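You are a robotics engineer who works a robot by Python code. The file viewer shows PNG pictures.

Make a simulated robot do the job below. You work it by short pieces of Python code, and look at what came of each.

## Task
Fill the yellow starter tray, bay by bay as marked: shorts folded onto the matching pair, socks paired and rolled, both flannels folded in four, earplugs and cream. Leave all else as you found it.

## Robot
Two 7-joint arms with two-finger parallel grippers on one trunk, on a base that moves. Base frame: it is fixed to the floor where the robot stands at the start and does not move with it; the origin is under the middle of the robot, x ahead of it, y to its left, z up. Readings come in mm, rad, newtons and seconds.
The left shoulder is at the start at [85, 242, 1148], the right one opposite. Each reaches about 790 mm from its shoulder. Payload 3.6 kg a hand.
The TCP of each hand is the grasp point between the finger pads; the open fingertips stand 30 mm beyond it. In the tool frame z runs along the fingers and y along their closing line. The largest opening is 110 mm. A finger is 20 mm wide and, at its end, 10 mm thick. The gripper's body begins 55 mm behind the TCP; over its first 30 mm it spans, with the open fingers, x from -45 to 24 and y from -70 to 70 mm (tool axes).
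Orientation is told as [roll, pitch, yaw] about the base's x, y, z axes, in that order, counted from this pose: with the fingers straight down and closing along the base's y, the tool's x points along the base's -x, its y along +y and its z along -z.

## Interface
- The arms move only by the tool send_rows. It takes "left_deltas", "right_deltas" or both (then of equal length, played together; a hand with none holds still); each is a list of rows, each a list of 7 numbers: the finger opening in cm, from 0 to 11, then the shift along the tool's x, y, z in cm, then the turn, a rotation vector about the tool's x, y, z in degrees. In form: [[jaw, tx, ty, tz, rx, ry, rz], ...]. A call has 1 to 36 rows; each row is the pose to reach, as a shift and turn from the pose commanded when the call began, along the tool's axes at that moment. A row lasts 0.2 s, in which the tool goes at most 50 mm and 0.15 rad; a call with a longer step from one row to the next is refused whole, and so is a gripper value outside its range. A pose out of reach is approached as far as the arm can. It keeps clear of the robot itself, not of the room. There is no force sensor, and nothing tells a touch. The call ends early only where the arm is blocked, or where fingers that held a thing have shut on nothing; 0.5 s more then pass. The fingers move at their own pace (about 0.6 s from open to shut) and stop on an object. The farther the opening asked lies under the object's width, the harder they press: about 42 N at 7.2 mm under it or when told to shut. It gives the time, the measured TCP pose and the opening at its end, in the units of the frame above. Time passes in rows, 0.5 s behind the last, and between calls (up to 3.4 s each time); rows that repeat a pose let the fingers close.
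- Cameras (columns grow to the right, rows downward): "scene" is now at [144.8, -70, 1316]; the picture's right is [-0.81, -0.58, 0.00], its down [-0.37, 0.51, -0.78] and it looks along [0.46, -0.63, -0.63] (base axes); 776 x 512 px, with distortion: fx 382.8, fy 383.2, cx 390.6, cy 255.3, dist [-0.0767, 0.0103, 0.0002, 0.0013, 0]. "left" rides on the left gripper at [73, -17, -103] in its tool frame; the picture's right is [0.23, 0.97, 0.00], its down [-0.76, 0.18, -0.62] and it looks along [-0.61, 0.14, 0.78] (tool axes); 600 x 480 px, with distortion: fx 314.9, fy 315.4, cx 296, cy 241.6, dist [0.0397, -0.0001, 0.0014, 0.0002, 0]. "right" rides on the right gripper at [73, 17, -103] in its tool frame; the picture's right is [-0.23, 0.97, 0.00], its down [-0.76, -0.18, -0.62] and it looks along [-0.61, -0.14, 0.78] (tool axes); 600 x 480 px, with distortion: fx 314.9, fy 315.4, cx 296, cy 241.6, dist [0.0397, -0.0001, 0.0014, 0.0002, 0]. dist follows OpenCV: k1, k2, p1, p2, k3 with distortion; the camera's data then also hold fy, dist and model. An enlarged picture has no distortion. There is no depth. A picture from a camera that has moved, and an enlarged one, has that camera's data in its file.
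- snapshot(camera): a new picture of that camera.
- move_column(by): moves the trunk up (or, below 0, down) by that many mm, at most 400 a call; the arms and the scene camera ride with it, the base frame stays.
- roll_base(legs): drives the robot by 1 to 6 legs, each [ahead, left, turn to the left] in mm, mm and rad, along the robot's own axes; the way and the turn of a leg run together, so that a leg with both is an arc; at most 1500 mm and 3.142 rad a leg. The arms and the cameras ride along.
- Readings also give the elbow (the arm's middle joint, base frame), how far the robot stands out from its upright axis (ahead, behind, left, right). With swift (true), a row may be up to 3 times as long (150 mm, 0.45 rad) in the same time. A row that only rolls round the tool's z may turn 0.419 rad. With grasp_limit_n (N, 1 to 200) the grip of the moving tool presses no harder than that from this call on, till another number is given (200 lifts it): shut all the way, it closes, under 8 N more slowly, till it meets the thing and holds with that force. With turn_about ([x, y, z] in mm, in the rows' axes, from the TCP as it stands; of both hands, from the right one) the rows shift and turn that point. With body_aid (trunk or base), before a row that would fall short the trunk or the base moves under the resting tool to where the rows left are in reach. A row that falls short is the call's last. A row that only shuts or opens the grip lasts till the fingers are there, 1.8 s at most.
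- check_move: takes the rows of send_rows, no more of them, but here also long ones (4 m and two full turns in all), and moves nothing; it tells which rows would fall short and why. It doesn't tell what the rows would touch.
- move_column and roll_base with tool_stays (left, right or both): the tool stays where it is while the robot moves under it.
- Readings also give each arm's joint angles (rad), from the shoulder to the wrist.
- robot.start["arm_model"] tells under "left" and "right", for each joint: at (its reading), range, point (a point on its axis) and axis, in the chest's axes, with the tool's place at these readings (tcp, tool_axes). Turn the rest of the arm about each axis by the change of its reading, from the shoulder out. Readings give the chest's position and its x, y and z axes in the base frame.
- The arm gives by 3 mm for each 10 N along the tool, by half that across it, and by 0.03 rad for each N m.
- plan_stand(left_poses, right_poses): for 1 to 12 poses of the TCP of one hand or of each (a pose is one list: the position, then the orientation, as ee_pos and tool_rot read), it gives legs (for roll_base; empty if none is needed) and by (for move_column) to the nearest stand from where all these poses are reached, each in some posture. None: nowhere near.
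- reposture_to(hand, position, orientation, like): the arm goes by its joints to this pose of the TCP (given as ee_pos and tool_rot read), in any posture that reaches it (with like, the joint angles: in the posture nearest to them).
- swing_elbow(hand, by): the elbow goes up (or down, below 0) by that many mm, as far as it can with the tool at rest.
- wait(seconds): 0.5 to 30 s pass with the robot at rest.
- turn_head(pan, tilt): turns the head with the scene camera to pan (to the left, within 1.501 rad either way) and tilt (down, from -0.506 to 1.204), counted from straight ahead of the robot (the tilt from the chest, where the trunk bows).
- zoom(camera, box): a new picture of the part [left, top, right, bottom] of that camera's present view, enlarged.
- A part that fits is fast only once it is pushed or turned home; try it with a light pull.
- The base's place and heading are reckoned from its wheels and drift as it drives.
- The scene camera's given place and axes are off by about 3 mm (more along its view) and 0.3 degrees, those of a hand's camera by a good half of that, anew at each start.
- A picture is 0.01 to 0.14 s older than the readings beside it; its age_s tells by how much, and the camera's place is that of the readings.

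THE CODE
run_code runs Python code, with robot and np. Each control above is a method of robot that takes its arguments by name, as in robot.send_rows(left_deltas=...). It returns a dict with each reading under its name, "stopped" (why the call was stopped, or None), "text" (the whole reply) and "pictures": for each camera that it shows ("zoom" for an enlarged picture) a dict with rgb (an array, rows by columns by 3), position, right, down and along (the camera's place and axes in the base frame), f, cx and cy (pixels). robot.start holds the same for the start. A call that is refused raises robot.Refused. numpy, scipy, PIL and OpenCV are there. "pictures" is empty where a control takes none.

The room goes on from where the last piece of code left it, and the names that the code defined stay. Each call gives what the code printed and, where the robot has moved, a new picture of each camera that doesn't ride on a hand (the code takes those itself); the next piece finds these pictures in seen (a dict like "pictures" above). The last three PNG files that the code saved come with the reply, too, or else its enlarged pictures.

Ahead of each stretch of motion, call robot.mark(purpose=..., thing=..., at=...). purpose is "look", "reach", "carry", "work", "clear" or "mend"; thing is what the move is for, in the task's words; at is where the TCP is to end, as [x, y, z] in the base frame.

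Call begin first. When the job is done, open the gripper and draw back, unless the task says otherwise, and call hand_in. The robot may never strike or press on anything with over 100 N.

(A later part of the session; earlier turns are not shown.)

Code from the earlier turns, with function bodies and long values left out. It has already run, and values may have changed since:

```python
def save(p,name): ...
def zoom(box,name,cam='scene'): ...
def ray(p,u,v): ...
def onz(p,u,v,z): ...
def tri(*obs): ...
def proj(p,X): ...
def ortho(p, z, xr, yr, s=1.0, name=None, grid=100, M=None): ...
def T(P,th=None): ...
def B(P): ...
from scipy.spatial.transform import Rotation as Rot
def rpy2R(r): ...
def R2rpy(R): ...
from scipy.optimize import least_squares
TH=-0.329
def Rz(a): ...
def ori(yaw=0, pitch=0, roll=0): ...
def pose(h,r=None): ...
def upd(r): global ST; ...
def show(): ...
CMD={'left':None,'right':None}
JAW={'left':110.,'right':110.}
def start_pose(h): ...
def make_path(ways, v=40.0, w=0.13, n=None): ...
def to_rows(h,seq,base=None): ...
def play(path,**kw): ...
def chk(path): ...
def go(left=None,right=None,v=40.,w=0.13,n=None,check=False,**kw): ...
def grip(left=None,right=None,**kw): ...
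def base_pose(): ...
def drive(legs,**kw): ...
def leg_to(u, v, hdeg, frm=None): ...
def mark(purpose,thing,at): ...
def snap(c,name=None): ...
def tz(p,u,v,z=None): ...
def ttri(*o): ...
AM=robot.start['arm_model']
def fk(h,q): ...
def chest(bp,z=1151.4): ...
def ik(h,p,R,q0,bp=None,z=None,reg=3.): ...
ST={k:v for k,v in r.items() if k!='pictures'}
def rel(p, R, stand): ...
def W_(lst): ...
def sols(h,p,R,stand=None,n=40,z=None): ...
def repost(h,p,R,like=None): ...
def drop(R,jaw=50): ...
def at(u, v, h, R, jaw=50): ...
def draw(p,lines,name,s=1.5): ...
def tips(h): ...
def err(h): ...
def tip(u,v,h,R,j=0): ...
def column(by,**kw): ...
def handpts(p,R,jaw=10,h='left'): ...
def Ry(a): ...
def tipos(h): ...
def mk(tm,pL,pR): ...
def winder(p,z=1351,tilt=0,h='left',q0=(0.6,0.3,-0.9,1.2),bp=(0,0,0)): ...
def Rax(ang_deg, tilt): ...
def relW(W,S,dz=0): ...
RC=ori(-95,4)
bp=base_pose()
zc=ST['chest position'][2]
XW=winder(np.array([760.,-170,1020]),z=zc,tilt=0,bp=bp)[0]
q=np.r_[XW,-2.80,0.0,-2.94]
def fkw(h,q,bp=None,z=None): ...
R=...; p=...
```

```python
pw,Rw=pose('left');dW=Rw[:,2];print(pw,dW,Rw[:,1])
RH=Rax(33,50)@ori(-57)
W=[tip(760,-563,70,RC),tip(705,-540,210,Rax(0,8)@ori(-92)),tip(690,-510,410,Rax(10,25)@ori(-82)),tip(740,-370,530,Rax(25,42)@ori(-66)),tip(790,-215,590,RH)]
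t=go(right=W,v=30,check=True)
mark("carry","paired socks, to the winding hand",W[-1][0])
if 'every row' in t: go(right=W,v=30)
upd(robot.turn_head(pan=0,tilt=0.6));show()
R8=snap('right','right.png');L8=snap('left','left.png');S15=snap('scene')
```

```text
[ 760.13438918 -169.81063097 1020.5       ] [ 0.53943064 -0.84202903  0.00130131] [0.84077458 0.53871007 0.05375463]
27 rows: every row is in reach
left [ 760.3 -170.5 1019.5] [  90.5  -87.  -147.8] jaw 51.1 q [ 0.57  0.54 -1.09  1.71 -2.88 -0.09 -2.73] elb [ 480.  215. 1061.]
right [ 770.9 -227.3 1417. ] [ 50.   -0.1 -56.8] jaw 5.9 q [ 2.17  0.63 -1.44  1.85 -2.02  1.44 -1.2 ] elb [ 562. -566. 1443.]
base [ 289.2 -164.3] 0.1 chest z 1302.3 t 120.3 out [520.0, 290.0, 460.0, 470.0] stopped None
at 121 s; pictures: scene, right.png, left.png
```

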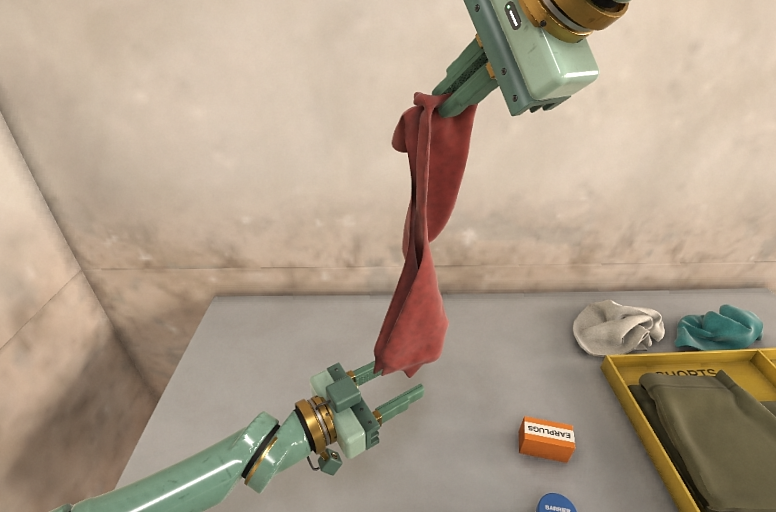

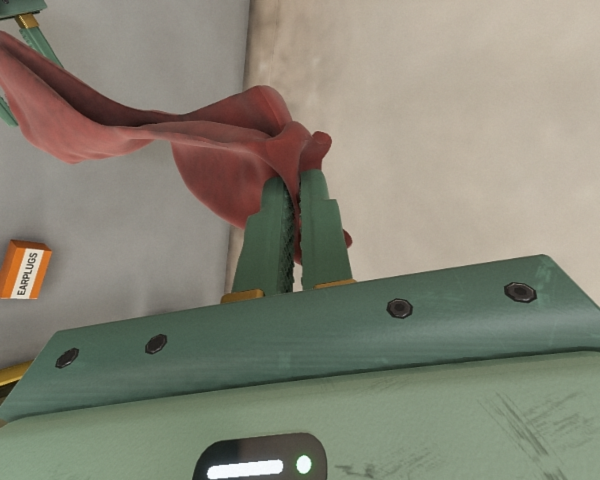

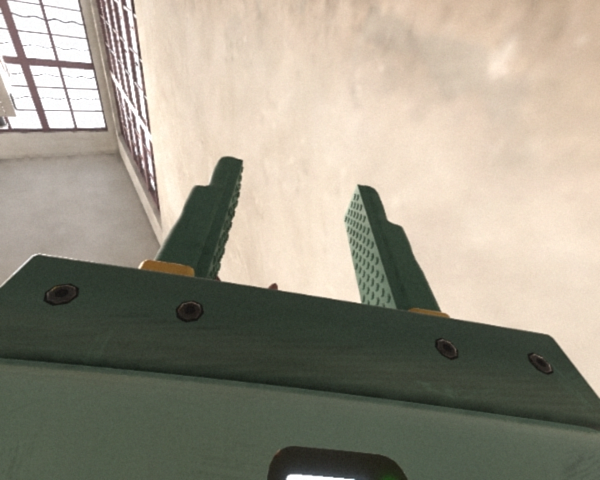

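```python
zs=zoom([320,230,500,440],'z1.png');zr=zoom([0,0,200,180],'z2.png','right');zs2=zoom([340,70,520,270],'z3.png')
```

```text
at 121 s; pictures: z1.png, z2.png, z3.png
```

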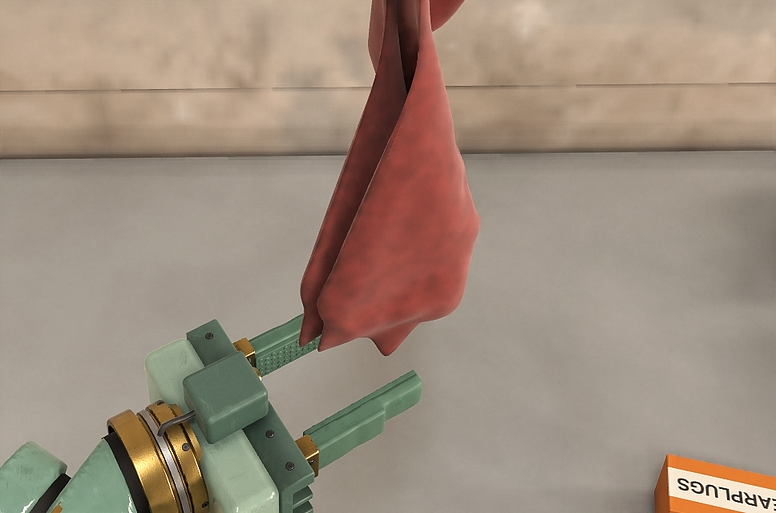

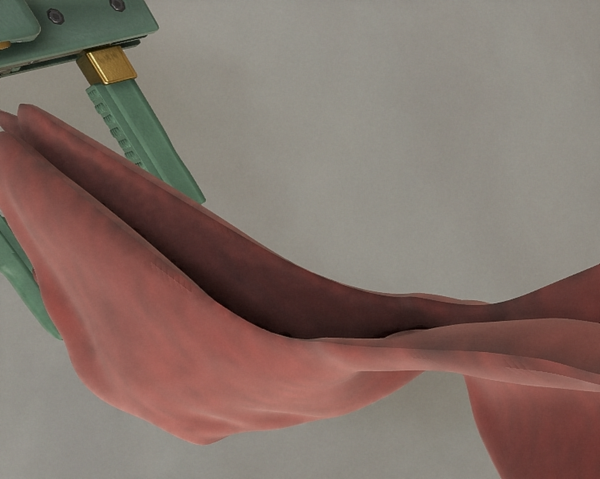

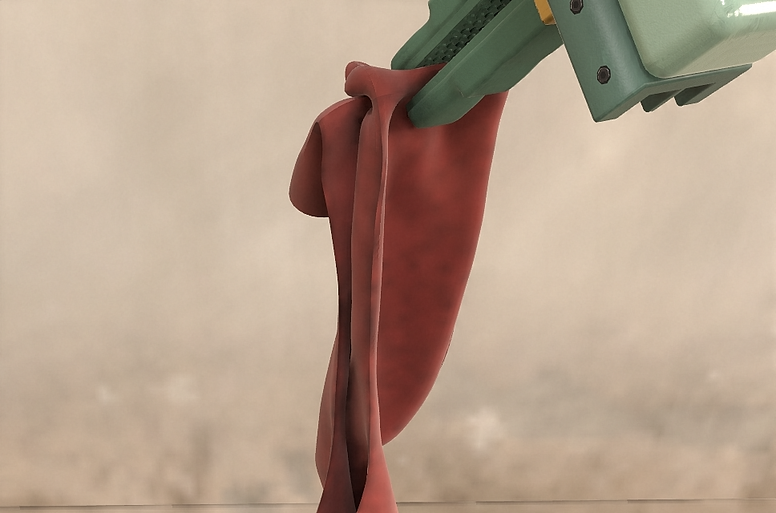

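```python
pw,Rw=pose('left')
def inW(x): return (Rw.T@(np.array(x)-pw)).round(1)
for n,a,b in [('tipB',(303,346),(24,105)),('tipA',(320,351),(0,113)),('tipB2',(303,346),(0,113)),('tipA2',(320,351),(24,105)),('bump',(478,225),(208,444)),('corner',(458,308),(85,380)),('ankleA',(416,50),(300,337))]:
    x,e=ttri((zs,*a),(zr,*b));print(n,x,e,inW(x))
print('finger tips',ttri((zs,414,371),(zr,62,340)),inW(ttri((zs,414,371),(zr,62,340))[0]))
for z in [1060,1080,1100]: print(z,inW(tz(zs,386,355,z)),inW(tz(zs,320,351,z)),inW(tz(zs,458,308,z)))
print(inW(tipos('right')), 'spike in left cam',[inW(T(ray(L8,274,285)[0]+s*ray(L8,274,285)[1])) for s in (150,170,190)])
```

```text
tipB [ 735.1 -140.8 1074.4] [3.0, 3.0] [-55.1  -2.2 -38.6]
tipA [ 727.8 -148.3 1080.5] [5.0, 5.0] [-61.7 -12.1 -36.2]
tipB2 [ 728.5 -143.8 1081.8] [0.4, 0.4] [-62.9  -9.  -39.6]
tipA2 [ 734.1 -145.4 1073.8] [7.8, 7.8] [-54.7  -5.6 -35.2]
bump [ 774.4 -239.2 1123.9] [1.5, 1.5] [-105.6  -19.7   65.5]
corner [ 745.8 -225.6 1091.3] [0.7, 0.7] [-73.9 -38.1  38.6]
ankleA [ 761.7 -198.9 1245.7] [1.1, 1.1] [-226.6   -2.2   24.8]
finger tips (array([ 750.3, -209.7, 1031.4]), [3.8, 3.8]) [-13.4 -28.9  27.6]
1060 [-41.9 -24.9   4.1] [-40.7  -3.2 -24.8] [-41.6 -20.6  57.7]
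1080 [-62.5 -36.3  -5.2] [-61.4 -15.6 -32.8] [-62.3 -32.1  45.8]
1100 [-83.1 -47.5 -14.5] [-82.1 -28.  -40.7] [-82.9 -43.6  33.9]
[-377.6   20.9   53.7] spike in left cam [array([-34.4,  -2. ,  -0.1]), array([-48.8,  -0. ,  13.6]), array([-63.2,   1.9,  27.4])]
at 121 s; pictures: none, as the robot has not moved
```

```python
def winder(p,tilt=0,h='left',q0=(0.6,0.5,-1.0,1.7)):
    lo,hi=np.array(AM[h]['range']).T
    def f(x):
        a,R,_=fkw(h,np.r_[x,0,0,0]);return np.r_[a-p,300*(R[2,2]-np.sin(np.radians(tilt)))]
    s=least_squares(f,q0,bounds=(lo[:4]+.05,hi[:4]-.05));a,R,pts=fkw(h,np.r_[s.x,0,0,0])
    return s.x.round(3),round(np.linalg.norm(s.fun),1),R[:,2].round(2),pts[3].round()
for p in [(760,-170,1020),(760,-170,980),(760,-170,950),(730,-170,950),(790,-170,960)]:
    for tl in [-15,-22]:
        x,e,d,el=winder(np.array(p,float),tilt=tl)
        o=[]
        for s in (-1,1):
            R=fkw('left',np.r_[x,s*2.80,0,s*2.94])[1];o.append(np.r_[R[:,0],R[2,1]].round(2))
        print(p,tl,x,e,d,el,o)
```

```text
(760, -170, 1020) -15 [ 1.07   0.643 -1.588  1.739] 0.0 [ 0.38 -0.89 -0.26] [ 557.  242. 1158.] [array([ 0.36,  0.4 , -0.84,  0.47]), array([0.92, 0.39, 0.02, 0.97])]
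(760, -170, 1020) -22 [ 1.314  0.615 -1.836  1.739] 0.0 [ 0.31 -0.87 -0.37] [ 587.  235. 1209.] [array([ 0.49,  0.49, -0.73,  0.58]), array([0.95, 0.26, 0.17, 0.91])]
(760, -170, 980) -15 [ 0.904  0.602 -1.48   1.659] 0.0 [ 0.43 -0.87 -0.26] [ 538.  230. 1121.] [array([ 0.24,  0.38, -0.89,  0.37]), array([ 0.88,  0.46, -0.09,  0.96])]
(760, -170, 980) -22 [ 1.161  0.592 -1.751  1.659] 0.0 [ 0.34 -0.86 -0.37] [ 574.  228. 1171.] [array([ 0.38,  0.49, -0.78,  0.5 ]), array([0.94, 0.34, 0.08, 0.92])]
(760, -170, 950) -15 [ 0.775  0.558 -1.383  1.591] 0.0 [ 0.47 -0.84 -0.26] [ 519.  218. 1093.] [array([ 0.13,  0.36, -0.92,  0.28]), array([ 0.83,  0.52, -0.18,  0.95])]
(760, -170, 950) -22 [ 1.042  0.567 -1.675  1.591] 0.0 [ 0.37 -0.85 -0.37] [ 562.  221. 1143.] [array([ 0.29,  0.49, -0.82,  0.43]), array([0.92, 0.4 , 0.  , 0.93])]
(730, -170, 950) -15 [ 0.753  0.602 -1.406  1.674] 0.0 [ 0.43 -0.87 -0.26] [ 510.  230. 1093.] [array([ 0.13,  0.34, -0.93,  0.25]), array([ 0.85,  0.48, -0.21,  0.94])]
(730, -170, 950) -22 [ 1.034  0.606 -1.7    1.674] 0.0 [ 0.32 -0.87 -0.37] [ 555.  232. 1144.] [array([ 0.29,  0.47, -0.83,  0.4 ]), array([ 0.93,  0.36, -0.03,  0.93])]
(790, -170, 960) -15 [ 0.838  0.526 -1.394  1.525] 0.0 [ 0.5  -0.83 -0.26] [ 534.  209. 1101.] [array([ 0.17,  0.38, -0.91,  0.33]), array([ 0.83,  0.54, -0.13,  0.96])]
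(790, -170, 960) -22 [ 1.09   0.534 -1.68   1.525] 0.0 [ 0.41 -0.83 -0.37] [ 573.  211. 1152.] [array([ 0.32,  0.52, -0.79,  0.48]), array([0.91, 0.42, 0.06, 0.93])]
at 121 s; pictures: none, as the robot has not moved
```

```python
XW=winder(np.array([770.,-170,985]),tilt=-21)[0]
q=np.r_[XW,-2.76,0.0,-2.90];p,R,_=fkw('left',q)
mark("reach","socks, toes",p)
repost('left',p,R,q);show();print(q)
for sg in (-1,):
    print(robot.check_move(left_deltas=[[5.1,0,0,0,0,0,sg*18.*(i+1)] for i in range(36)])['text'])
S15=snap('scene');R8=snap('right');L8=snap('left','left.png')
zs=zoom([320,290,500,500],'z1.png');zr=zoom([0,0,200,180],'z2.png','right')
```

```text
left [ 770.4 -170.1  985.2] [  50.7  -55.6 -123. ] jaw 51.1 q [ 1.15  0.59 -1.72  1.64 -2.88  0.   -2.78] elb [ 574.  227. 1169.]
right [ 771.  -227.3 1417. ] [ 50.   -0.1 -56.8] jaw 5.9 q [ 2.17  0.63 -1.44  1.85 -2.02  1.44 -1.2 ] elb [ 562. -566. 1443.]
base [ 289.2 -164.3] 0.1 chest z 1302.3 t 123.4 out [530.0, 290.0, 460.0, 470.0] stopped None
[ 1.148  0.587 -1.719  1.64  -2.76   0.    -2.9  ]
Traceback (most recent call last):
  File "code60", line 6, in <module>
    print(robot.check_move(left_deltas=[[5.1,0,0,0,0,0,sg*18.*(i+1)] for i in range(36)])['text'])
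          ~~~~~~~~~~~~~~~~^^^^^^^^^^^^^^^^^^^^^^^^^^^^^^^^^^^^^^^^^^^^^^^^^^^^^^^^^^^^^^^
Refused: -414.0 is not a number from -400 to 400
at 123 s; pictures: scene
```

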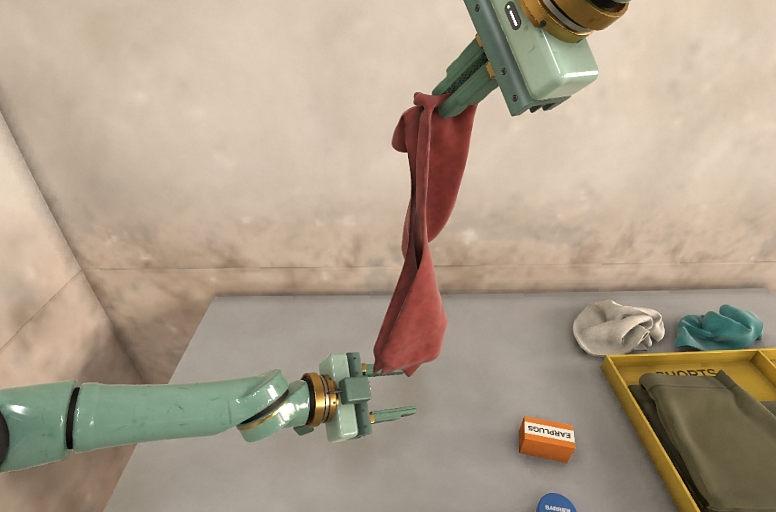

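```python
wrap=lambda a:(a+180)%360-180
print(robot.check_move(left_deltas=[[5.1,0,0,0,0,0,float(wrap(-18.*(i+1)))] for i in range(36)])['text'])
print(robot.check_move(left_deltas=[[5.1,0,0,0,0,0,float(wrap(-8.*(i+1)))] for i in range(36)])['text'])
pw,Rw=pose('left');print(Rw.round(2))
RW0=Rot.from_euler('xyz',[0,0,0])
for x in [(728.5,-143.8,1081.8),(745.8,-225.6,1091.3),(774.4,-239.2,1123.9),(761.7,-198.9,1245.7)]: print(inW(x))
```

```text
left hand would fall short: row 11, 12, 13, 14, 15, 16, 17, 18, 19, 31, 32, 33, 34, 35, 36 (row 11: joint 5, 7 at its end (1 is at the shoulder); short by 2.0 mm and 2.583 rad; another posture of the arm reaches the last pose; with body_aid the robot looks for a place from which the rows are in reach)
left hand would fall short: row 23, 24, 25, 26, 27, 28, 29, 30, 31, 32, 33, 34, 35, 36 (row 23: joint 5, 7 at its end (1 is at the shoulder); short by 1.0 mm and 2.845 rad; another posture of the arm reaches the last pose; with body_aid the robot looks for a place from which the rows are in reach)
[[ 0.31  0.88  0.37]
 [ 0.47  0.19 -0.86]
 [-0.82  0.44 -0.36]]
[-80.1  10.5 -72.5]
[-121.4   14.2    0.7]
[-145.9   51.    11.2]
[-231.2  100.8  -71.7]
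at 123 s; pictures: scene
```

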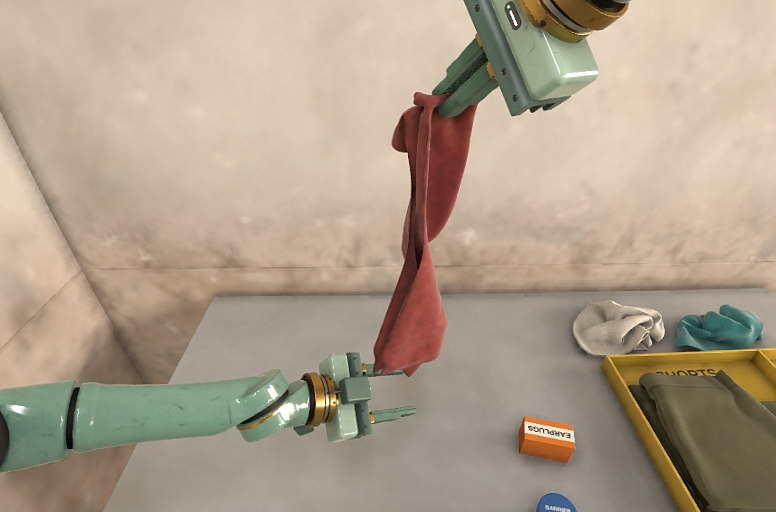

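```python
print(robot.check_move(left_deltas=[[5.1,0,0,0,0,0,-11.*(i+1)] for i in range(36)])['text'])
print(robot.check_move(left_deltas=[[5.1,0,0,0,0,0,-5.*(i+1)] for i in range(36)])['text'])
print(robot.check_move(left_deltas=[[5.1,0,0,0,0,0,2.*(i+1)] for i in range(36)])['text'])
```

```text
every row is in reach
every row is in reach
left hand would fall short: row 9, 10, 11, 12, 13, 14, 15, 16, 17, 18, 19, 20, 21, 22, 23, 24, 25, 26, 27, 28, 29, 30, 31, 32, 33, 34, 35, 36 (row 9: joint 5, 7 at its end (1 is at the shoulder); short by 3.0 mm and 0.07 rad; another posture of the arm reaches the last pose; with body_aid the robot looks for a place from which the rows are in reach)
at 123 s; pictures: scene
```

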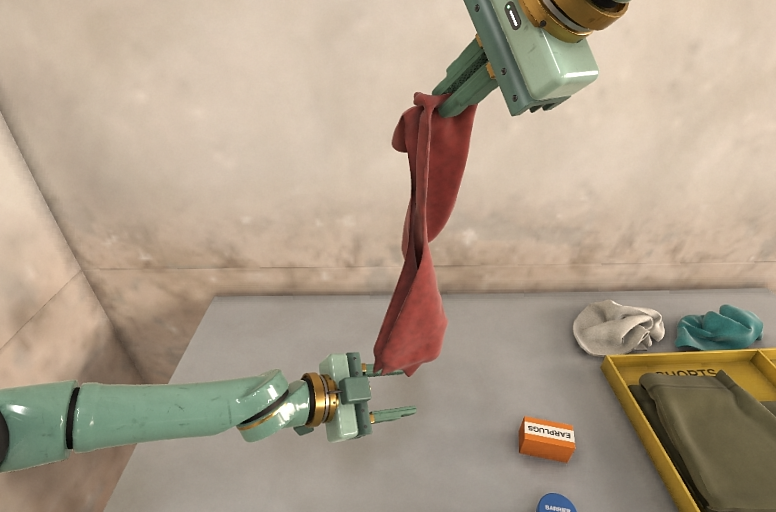

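```python
pr,Rr=start_pose('right');dh=np.array([0.395,-0.918,0])
sh=np.array([37.5,-4,-112])
W=[(pr+[36,-4,-35]+20*dh,Rr,0),(pr+sh+[0,0,15]+14*dh,Rr,0),(pr+sh,Rr,0)]
go(right=W,v=18);show()
S15=snap('scene');R8=snap('right');L8=snap('left','left.png')
zs=zoom([320,290,500,500],'z1.png');zr=zoom([0,0,200,180],'z2.png','right')
```

```text
left [ 770.4 -170.2  985.2] [  50.7  -55.7 -123. ] jaw 51.1 q [ 1.15  0.59 -1.72  1.64 -2.88  0.   -2.78] elb [ 574.  226. 1168.]
right [ 807.9 -231.8 1304.8] [ 50.1  -0.1 -57. ] jaw 5.9 q [ 1.96  0.67 -1.55  1.95 -2.21  1.23 -1.05] elb [ 581. -578. 1386.]
base [ 289.2 -164.3] 0.1 chest z 1302.0 t 125.6 out [550.0, 290.0, 460.0, 470.0] stopped None
at 128 s; pictures: scene, left.png, z1.png, z2.png
```

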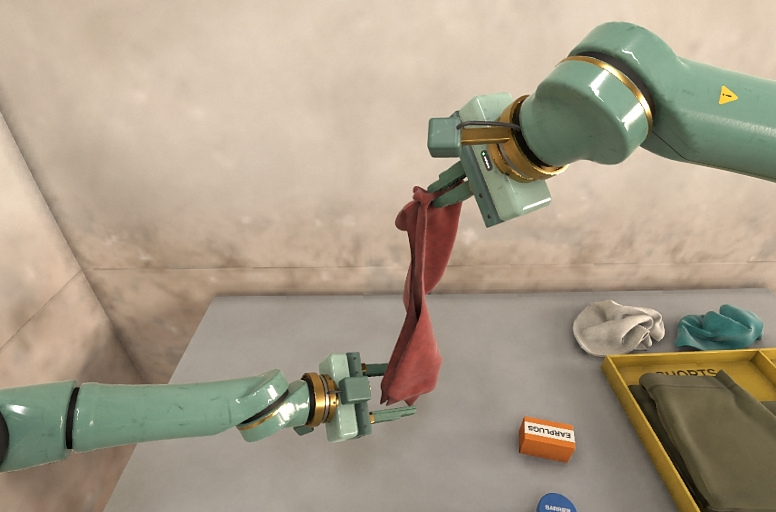

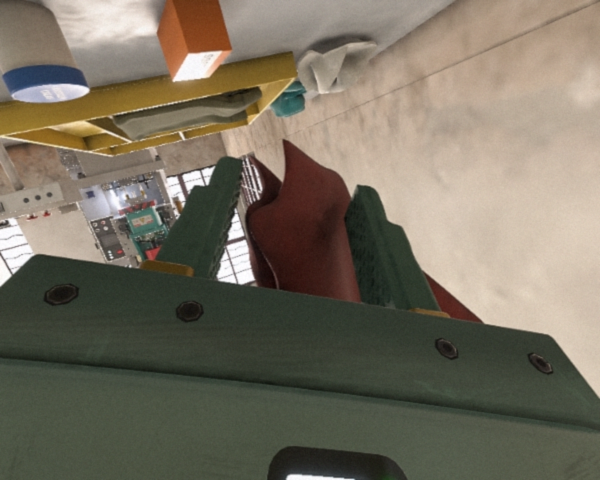

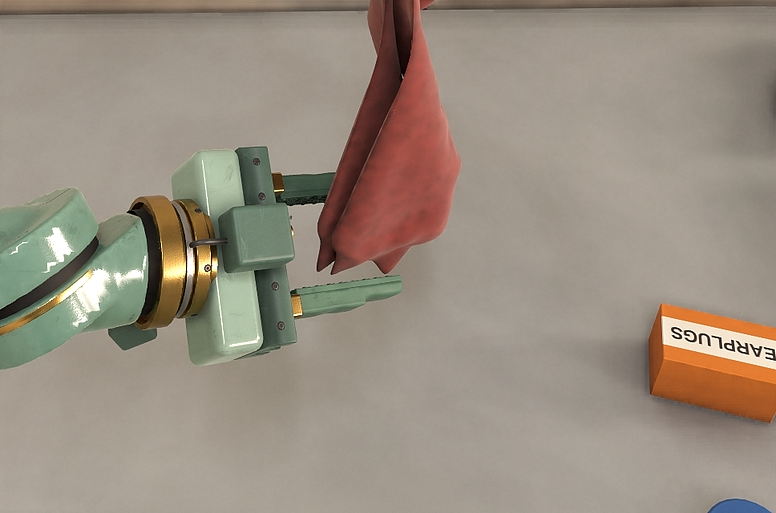

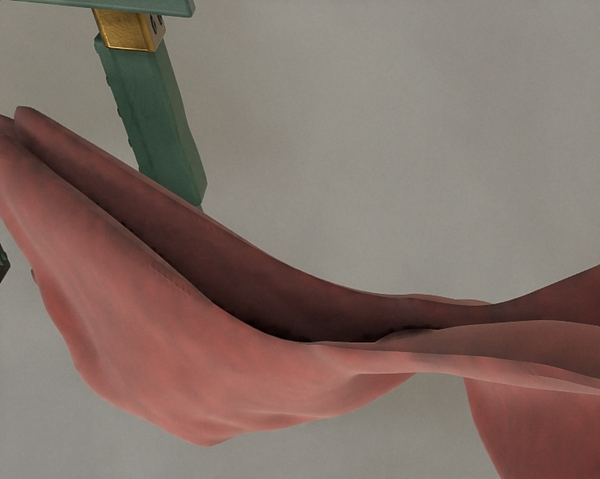

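```python
pw,Rw=pose('left')
for n,a,b in [('spikeB',(386,273),(284,140)),('tipB',(318,272),(274,280)),('tipA',(334,274),(252,260)),('spikeA',(372,262),(251,152))]:
    x,e=ttri((zs,*a),(L8,*b));print(n,x,e,inW(x))
zl=zoom([200,110,420,320],'z1.png','left')
```

```text
spikeB [ 777.5 -192.5  948.4] [3.7, 3.7] [ 22.  -14.1  34.9]
tipB [ 749.8 -148.3  991.1] [4.2, 4.2] [ -0.8 -11.3 -28.5]
tipA [ 747.9 -159.   987.4] [1.4, 1.4] [ -3.4 -16.7 -18.6]
spikeA [ 768.9 -184.7  955.5] [6.3, 6.3] [ 17.2 -17.1  22.5]
at 128 s; pictures: z1.png
```

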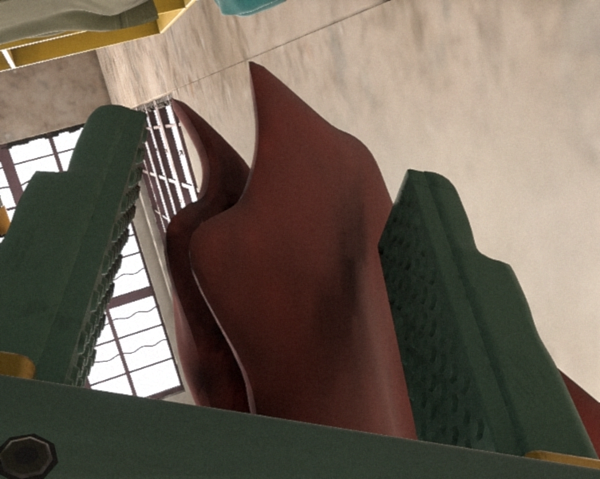

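```python
pr,Rr=start_pose('right')
go(right=[(pr+Rw@[19,3,0],Rr,0)],n=2)
grip(left=0);show()
S15=snap('scene');R8=snap('right','right.png');L8=snap('left','left.png')
zs=zoom([320,290,500,500],'z1.png')
```

```text
left [ 770.1 -170.1  984.9] [  50.7  -55.7 -123. ] jaw 3.8 q [ 1.15  0.59 -1.72  1.64 -2.88  0.   -2.78] elb [ 574.  226. 1168.]
right [ 816.4 -221.7 1290.4] [ 50.1  -0.1 -57. ] jaw 5.9 q [ 1.93  0.64 -1.56  1.92 -2.25  1.21 -1.03] elb [ 590. -569. 1379.]
base [ 289.2 -164.3] 0.1 chest z 1302.0 t 129.7 out [560.0, 290.0, 460.0, 460.0] stopped None
at 130 s; pictures: scene, right.png, left.png, z1.png
```

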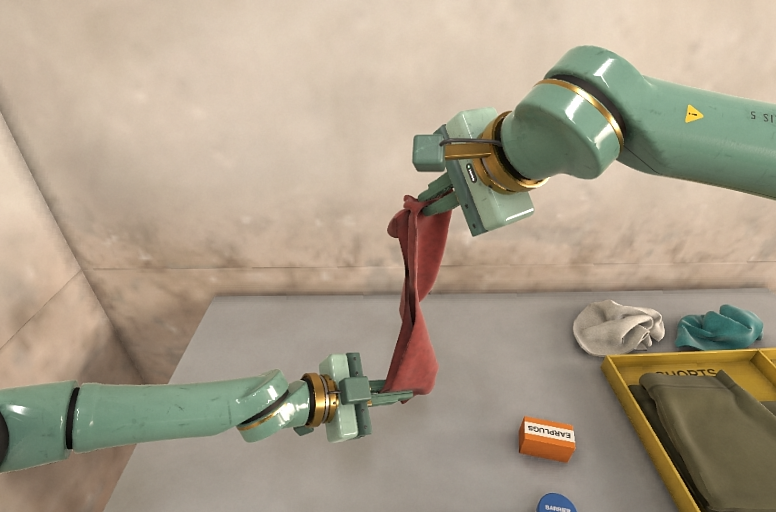

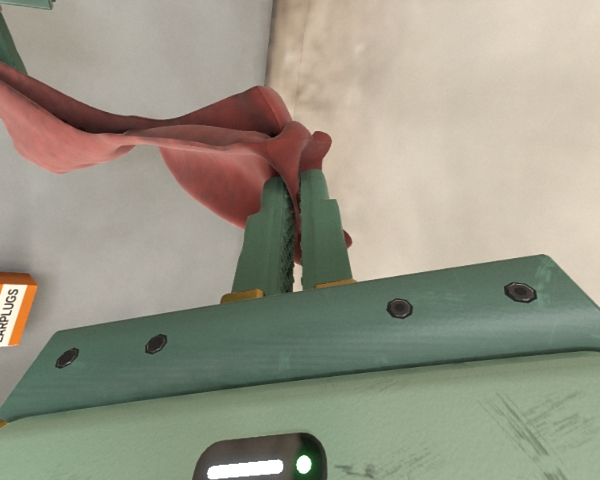

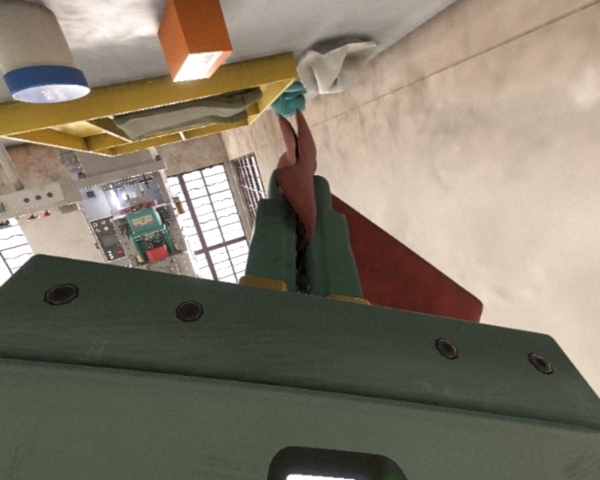

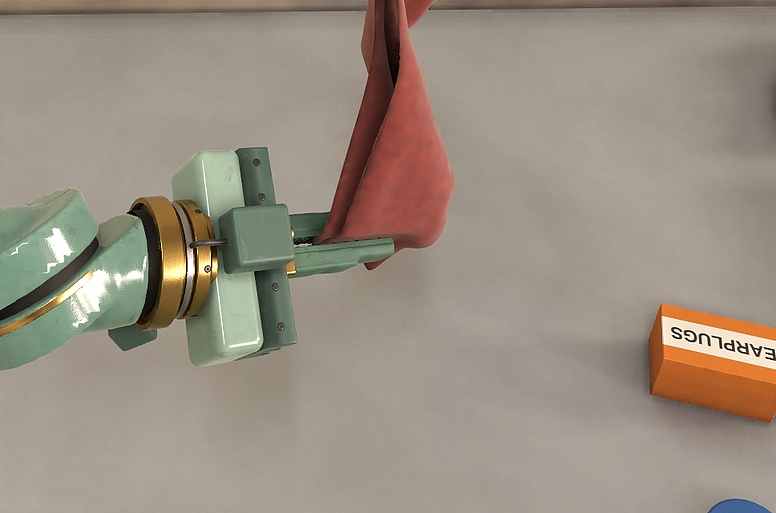

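```python
WOUND=0
def wind(deg,shift,Rnew=None,jawL=0,step=13):
    global WOUND
    n=int(np.ceil(abs(deg)/step))+1
    k=np.arange(1,n+1);sp=np.minimum(np.minimum(k,n+1-k)/2.,1.);f=np.cumsum(sp)/sp.sum()
    pr,Rr=start_pose('right');Rn=Rr if Rnew is None else Rnew
    rv=Rot.from_matrix(Rr.T@Rn).as_rotvec();t0=pr+Rr@[0,0,30]
    seq=[]
    for x in f:
        R=Rr@Rot.from_rotvec(rv*x).as_matrix();seq.append((t0+np.array(shift)*x-R@[0,0,30],R,JAW['right']))
    a=dict(left_deltas=[[jawL/10,0,0,0,0,0,float(-deg*x)] for x in f],right_deltas=to_rows('right',seq))
    t=robot.check_move(**a)['text']
    if 'every row' not in t: print(t);return
    r=upd(robot.send_rows(**a));CMD['right']=seq[-1][:2];CMD['left']=None;WOUND+=deg;JAW['left']=jawL
    show();print('err right',err('right'),'wound',WOUND)
mark("work","socks, roll them up",pw)
wind(240,[0,0,-38])
S15=snap('scene');R8=snap('right','right.png');L8=snap('left','left.png')
zs=zoom([310,230,510,450],'z1.png')
```

```text
left [ 770.5 -170.4  985.1] [ 54.1  52.4 173.1] jaw 3.8 q [ 0.74  0.54 -1.14  1.64 -1.85  0.43 -0.17] elb [ 518.  215. 1089.]
right [ 816.7 -221.5 1252.5] [ 50.   -0.1 -57. ] jaw 5.9 q [ 1.86  0.65 -1.6   1.96 -2.35  1.17 -0.96] elb [ 592. -571. 1359.]
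base [ 289.2 -164.3] 0.1 chest z 1301.4 t 134.8 out [560.0, 290.0, 460.0, 470.0] stopped None
err right [-0.   0.4 -0.1] wound 240
at 137 s; pictures: scene, right.png, left.png, z1.png
```

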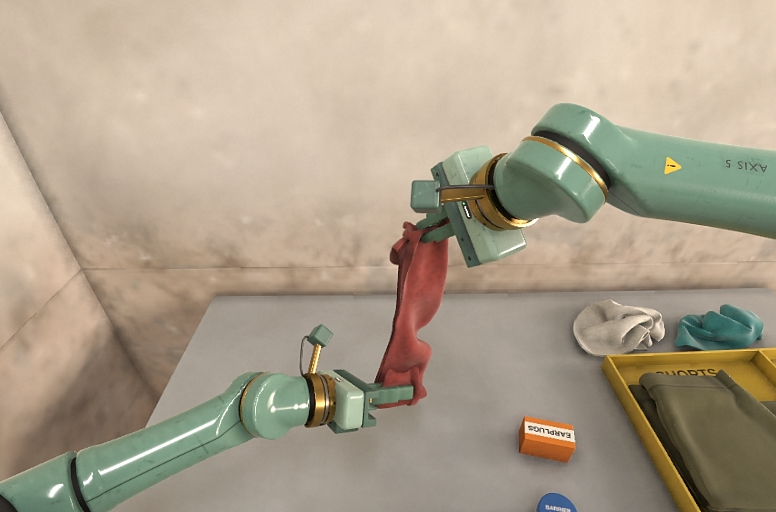

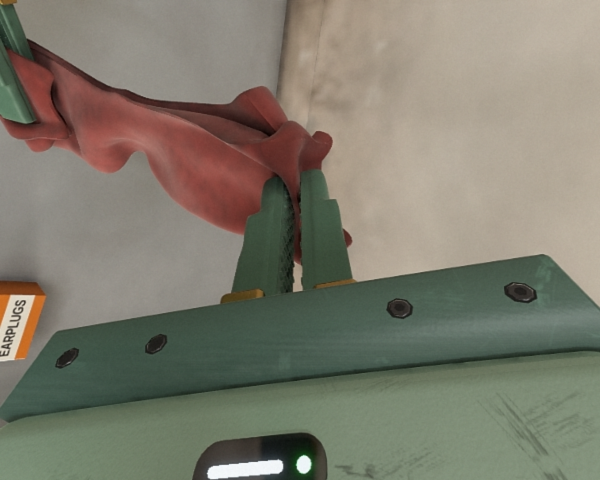

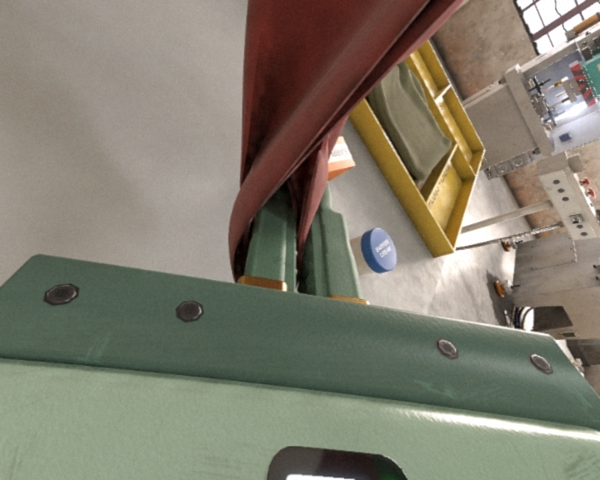

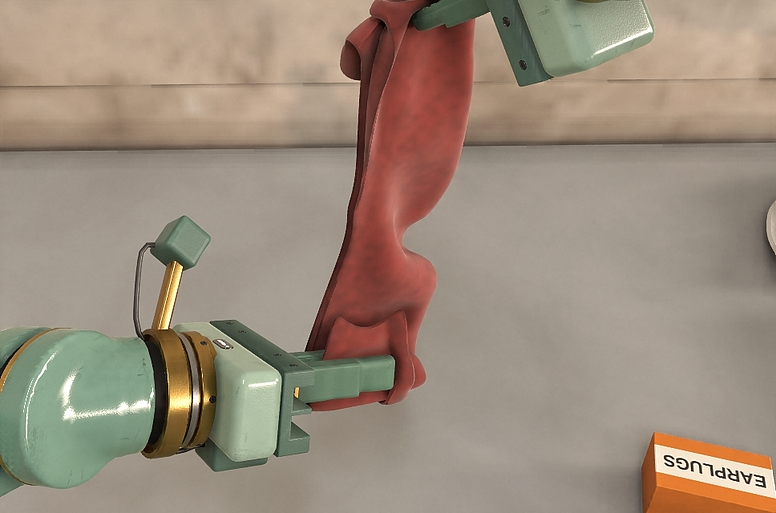

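```python
print(robot.check_move(left_deltas=[[0,0,0,0,0,0,-11.*(i+1)] for i in range(36)])['text'])
pw,Rw=pose('left');print(inW(tipos('right')),Rw.round(2))
```

```text
left hand would fall short: row 21, 22, 23, 24, 25, 26, 27, 28, 29, 30, 31, 32, 33, 34, 35, 36 (row 21: the arm would meet the robot's body; short by 0.0 mm and 0.07 rad; another posture of the arm reaches the last pose; with body_aid the robot looks for a place from which the rows are in reach)
[239.2  96.  -31.3] [[ 0.61 -0.71  0.36]
 [-0.07 -0.51 -0.86]
 [ 0.79  0.49 -0.36]]
at 141 s; pictures: scene
```

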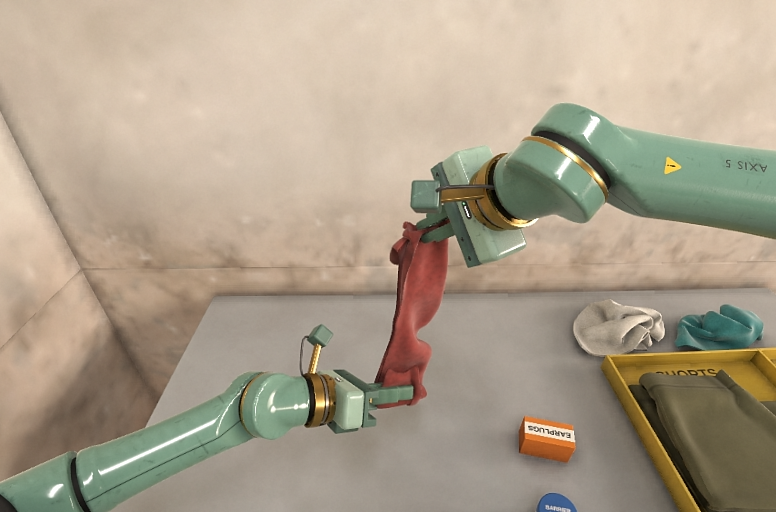

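```python
def feed(down,along,side=0):
    pw,Rw=pose('left');d=Rw[:,2];r=tipos('right')-pw;r=r-(r@d)*d;n=r/np.linalg.norm(r)
    return -down*n+along*d+side*np.cross(n,d)
pr,Rr=start_pose('right')
go(right=[(pr+feed(32,38),Rr,0)],v=20)
q=np.r_[XW,2.74,0.0,-2.86];p,R,_=fkw('left',q)
pw,Rw=pose('left');a=np.degrees(Rot.from_matrix(Rw.T@R).as_rotvec());print(a)
repost('left',p,R,q);WOUND+=-a[2];show();print(WOUND,err('right'))
print(robot.check_move(left_deltas=[[0,0,0,0,0,0,-11.*(i+1)] for i in range(36)])['text'])
S15=snap('scene');R8=snap('right','right.png');L8=snap('left','left.png')
zs=zoom([310,230,510,450],'z1.png')
```

```text
[ 5.64255322e-02 -6.78649808e-02 -7.76145181e+01]
Traceback (most recent call last):
  File "code68", line 8, in <module>
    repost('left',p,R,q);WOUND+=-a[2];show();print(WOUND,err('right'))
    ~~~~~~^^^^^^^^^^^^^^
  File "code15", line 5, in repost
    r=upd(robot.reposture_to(**a)); CMD[h]=None
          ~~~~~~~~~~~~~~~~~~^^^^^
Refused: it found no way there; nothing moved
at 146 s; pictures: scene
```

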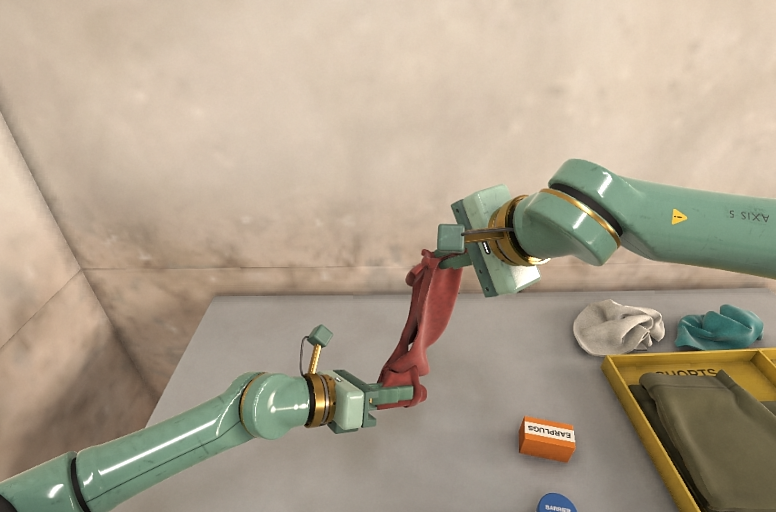

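```python
r=upd(robot.swing_elbow(hand='left',by=79));print(r['stopped']);show()
```

```text
None
left [ 769.7 -170.3  984.8] [ 53.9  52.4 172.9] jaw 3.8 q [ 1.12  0.59 -1.68  1.64 -1.66  0.03  0.14] elb [ 570.  227. 1162.]
right [ 821.4 -246.7 1209.3] [ 50.   -0.1 -57.1] jaw 5.2 q [ 1.76  0.73 -1.62  1.99 -2.42  1.09 -0.95] elb [ 583. -591. 1332.]
base [ 289.1 -164.3] 0.1 chest z 1302.1 t 147.5 out [560.0, 290.0, 460.0, 490.0] stopped None
at 148 s; pictures: scene
```

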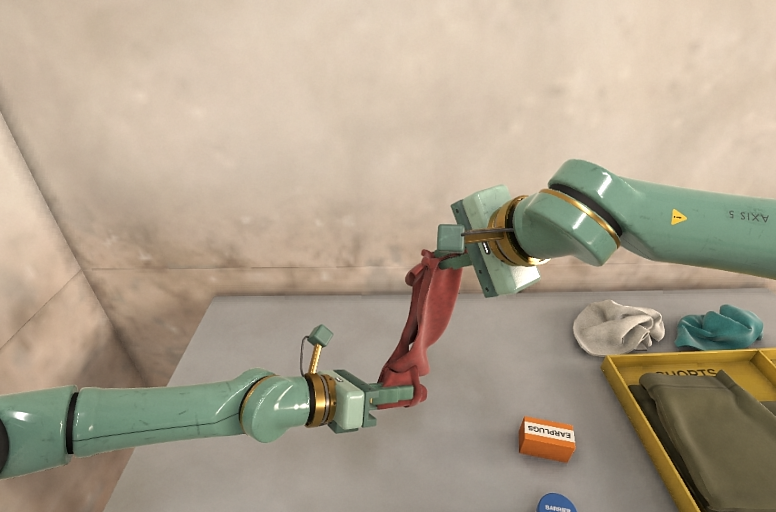

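```python
def jwind(deg):
    global WOUND
    qc=np.array(ST['left_joint angles']);a=np.radians(deg)
    r5=2.78-qc[4];r7=2.92-qc[6];a=min(a,r5+r7)
    q=np.r_[XW,qc[4]+a*r5/(r5+r7),0,qc[6]+a*r7/(r5+r7)];p,R,_=fkw('left',q)
    repost('left',p,R,q);WOUND+=np.degrees(a);show();print('wound',WOUND,err('right'))
jwind(90)
S15=snap('scene');R8=snap('right','right.png');L8=snap('left','left.png')
zs=zoom([310,230,510,450],'z1.png')
```

```text
Traceback (most recent call last):
  File "code70", line 7, in <module>
    jwind(90)
    ~~~~~^^^^
  File "code70", line 6, in jwind
    repost('left',p,R,q);WOUND+=np.degrees(a);show();print('wound',WOUND,err('right'))
    ~~~~~~^^^^^^^^^^^^^^
  File "code15", line 5, in repost
    r=upd(robot.reposture_to(**a)); CMD[h]=None
          ~~~~~~~~~~~~~~~~~~^^^^^
Refused: it found no way there; nothing moved
at 148 s; pictures: scene
```

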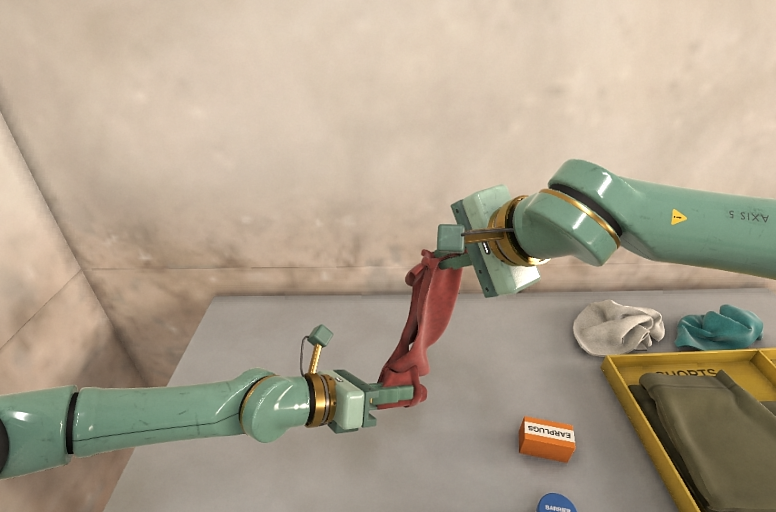

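```python
def cone_plan(q6=0.5,ez=1085,q5e=2.7,q7e=2.85,N=60,P=None):
    qc=np.array(ST['left_joint angles']);P=pose('left')[0] if P is None else P
    e0=fkw('left',qc)[2][3][2];x=qc[:4].copy();out=[]
    for t in np.linspace(0,1,N+1):
        g=min(1,t/0.15);w=[qc[4]+(q5e-qc[4])*t,qc[5]+(q6-qc[5])*g,qc[6]+(q7e-qc[6])*t]
        def f(x):
            a,R,pts=fkw('left',np.r_[x,w]);return np.r_[a-P,pts[3][2]-(e0+(ez-e0)*g)]
        x=least_squares(f,x).x;out.append((fkw('left',np.r_[x,w])[1],np.r_[x,w]))
    R0_=pose('left')[1];C=out[0][0].T@R0_
    return [(R@C,q) for R,q in out]
def unwrapped(Rs,R0_):
    rows=[];prev=np.zeros(3)
    for R in Rs:
        v=Rot.from_matrix(R0_.T@R).as_rotvec();n=np.linalg.norm(v)
        c=[v]+([v*(1-2*np.pi/n)] if n>1e-6 else [])
        v=min(c,key=lambda a:np.linalg.norm(a-prev));prev=v;rows.append([0,0,0,0]+list(map(float,np.degrees(v))))
    return rows
for q6 in [0.35,0.5,0.7]:
    pl_=cone_plan(q6)
    print(q6,[(int(np.degrees(np.arctan2(R[1,2],R[0,2]))),int(np.degrees(np.arcsin(R[2,2])))) for R,q in pl_[::6]])
    rows=unwrapped([R for R,q in pl_[10:46]],pose('left')[1]);print(np.round(rows[-1]))
    print(robot.check_move(left_deltas=rows)['text'])
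```

```text
0.35 [(-67, -21), (-68, -16), (-69, -8), (-68, -4), (-65, -1), (-61, 0), (-56, 0), (-52, -1), (-49, -4), (-48, -9), (-48, -13)]
[   0.    0.    0.    0.  -92. -188. -245.]
every row is in reach
0.5 [(-67, -21), (-71, -17), (-73, -7), (-71, -2), (-67, 2), (-61, 4), (-55, 4), (-49, 1), (-45, -3), (-43, -9), (-44, -15)]
[   0.    0.    0.    0. -111. -221. -208.]
every row is in reach
0.7 [(-67, -21), (-75, -18), (-79, -5), (-76, 1), (-70, 7), (-62, 10), (-53, 9), (-45, 5), (-39, -1), (-37, -10), (-39, -19)]
[   0.    0.    0.    0. -129. -252. -152.]
every row is in reach
at 148 s; pictures: scene
```

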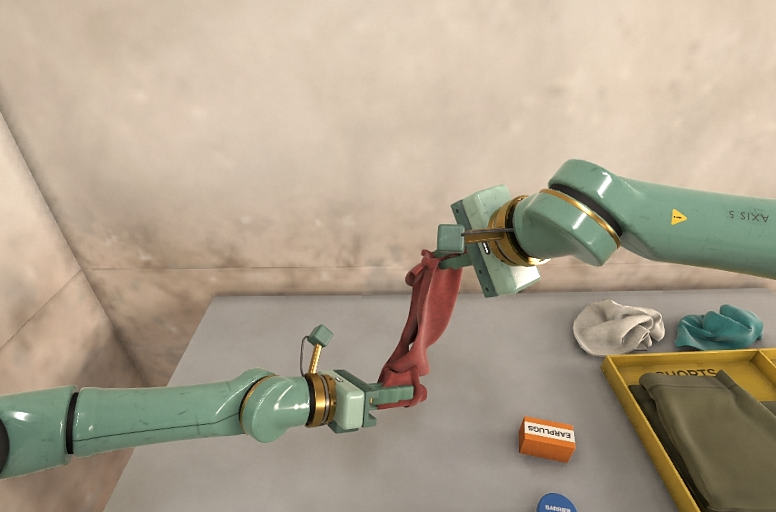

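```python
PL=cone_plan(0.5,N=54);PW=pose('left')[0].copy()
def Apos(R,D,zA,beta):
    d=R[:,2];up=np.array([0,0,1.])-d[2]*d;up/=np.linalg.norm(up);side=np.cross(up,d)
    b=np.radians(beta);return PW+zA*d+D*(np.cos(b)*up+np.sin(b)*side)
def Acoord():
    R=pose('left')[1];d=R[:,2];up=np.array([0,0,1.])-d[2]*d;up/=np.linalg.norm(up);side=np.cross(up,d)
    r=tipos('right')-PW;return np.hypot(r@up,r@side),r@d,np.degrees(np.arctan2(r@side,r@up))
def cwind(i0,i1,D1,z1,b1,Rn=None,jawL=0,dry=False):
    D0,z0,b0=Acoord();pr,Rr=start_pose('right');Rn=Rr if Rn is None else Rn
    rv=Rot.from_matrix(Rr.T@Rn).as_rotvec();L=[];Rt=[]
    for i in range(i0+1,i1+1):
        x=(i-i0)/(i1-i0);R=PL[i][0];L.append((PW,R,jawL))
        RA_=Rr@Rot.from_rotvec(rv*x).as_matrix()
        Rt.append((Apos(R,D0+(D1-D0)*x,z0+(z1-z0)*x,b0+(b1-b0)*x)-RA_@[0,0,30],RA_,0))
    path={'left':L,'right':Rt};t=chk(path);print(t)
    if 'every row' in t and not dry:
        play(path);show();print(err('left'),err('right'),Acoord(),'plan q',PL[i1][1].round(2))
print(Acoord(),max(Rot.from_matrix(PL[i][0].T@PL[i+1][0]).magnitude() for i in range(54)))
cwind(0,18,213,7,10)
S15=snap('scene');R8=snap('right','right.png');L8=snap('left','left.png')
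zs=zoom([310,230,510,450],'z1.png')
```

```text
(np.float64(226.25654112514243), np.float64(6.469653037719545), np.float64(10.260851776446732)) 0.20455558038525803
every row is in reach
Traceback (most recent call last):
  File "code72", line 19, in <module>
    cwind(0,18,213,7,10)
    ~~~~~^^^^^^^^^^^^^^^
  File "code72", line 17, in cwind
    play(path);show();print(err('left'),err('right'),Acoord(),'plan q',PL[i1][1].round(2))
    ~~~~^^^^^^
Refused: row 8 steps farther than a row can; nothing moved
at 148 s; pictures: scene
```

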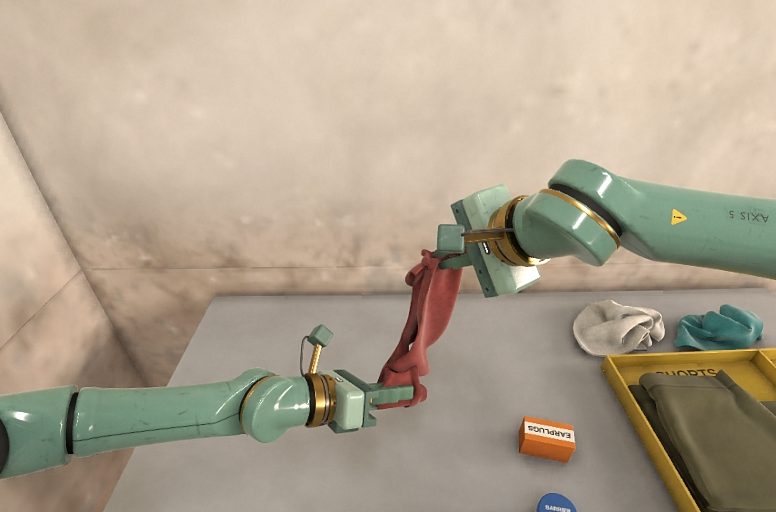

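```python
def resample(P,step=0.132):
    s=np.r_[0,np.cumsum([Rot.from_matrix(P[i][0].T@P[i+1][0]).magnitude() for i in range(len(P)-1)])]
    n=int(np.ceil(s[-1]/step));idx=np.searchsorted(s,np.linspace(0,s[-1],n+1)).clip(0,len(P)-1)
    Q=[P[i] for i in idx]
    roll=np.r_[0,np.cumsum([-np.degrees(Rot.from_matrix(Q[i][0].T@Q[i+1][0]).as_rotvec()[2]) for i in range(n)])]
    return Q,roll
PL,ROLL=resample(cone_plan(0.5,N=900));print(len(PL),ROLL[::6].round(),ROLL[-1])
i1=int(np.searchsorted(ROLL,132));print(i1)
cwind(0,i1,213,7,10)
S15=snap('scene');R8=snap('right','right.png');L8=snap('left','left.png')
zs=zoom([310,230,510,450],'z1.png')
```

```text
59 [  0.  45.  89. 133. 177. 222. 266. 310. 355. 399.] 428.23432413875537
18
every row is in reach
left [ 770.3 -170.4  986.8] [  70.   -76.5 -143.6] jaw 3.8 q [ 0.72  0.51 -1.17  1.45 -0.64  0.51  0.91] elb [ 515.  206. 1080.]
right [ 793.  -194.5 1211.5] [ 49.9  -0.2 -57.1] jaw 5.2 q [ 1.78  0.59 -1.62  2.04 -2.53  1.22 -0.81] elb [ 606. -555. 1339.]
base [ 289.2 -164.3] 0.1 chest z 1300.5 t 151.8 out [530.0, 290.0, 450.0, 450.0] stopped None
[ 0.5 -0.   2. ] [ 0.2  0.3 -1.1] (np.float64(213.0004065886031), np.float64(6.9685905321853685), np.float64(10.01280289505791)) plan q [ 0.74  0.51 -1.21  1.43 -0.55  0.5   0.84]
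at 152 s; pictures: scene, right.png, left.png, z1.png
```

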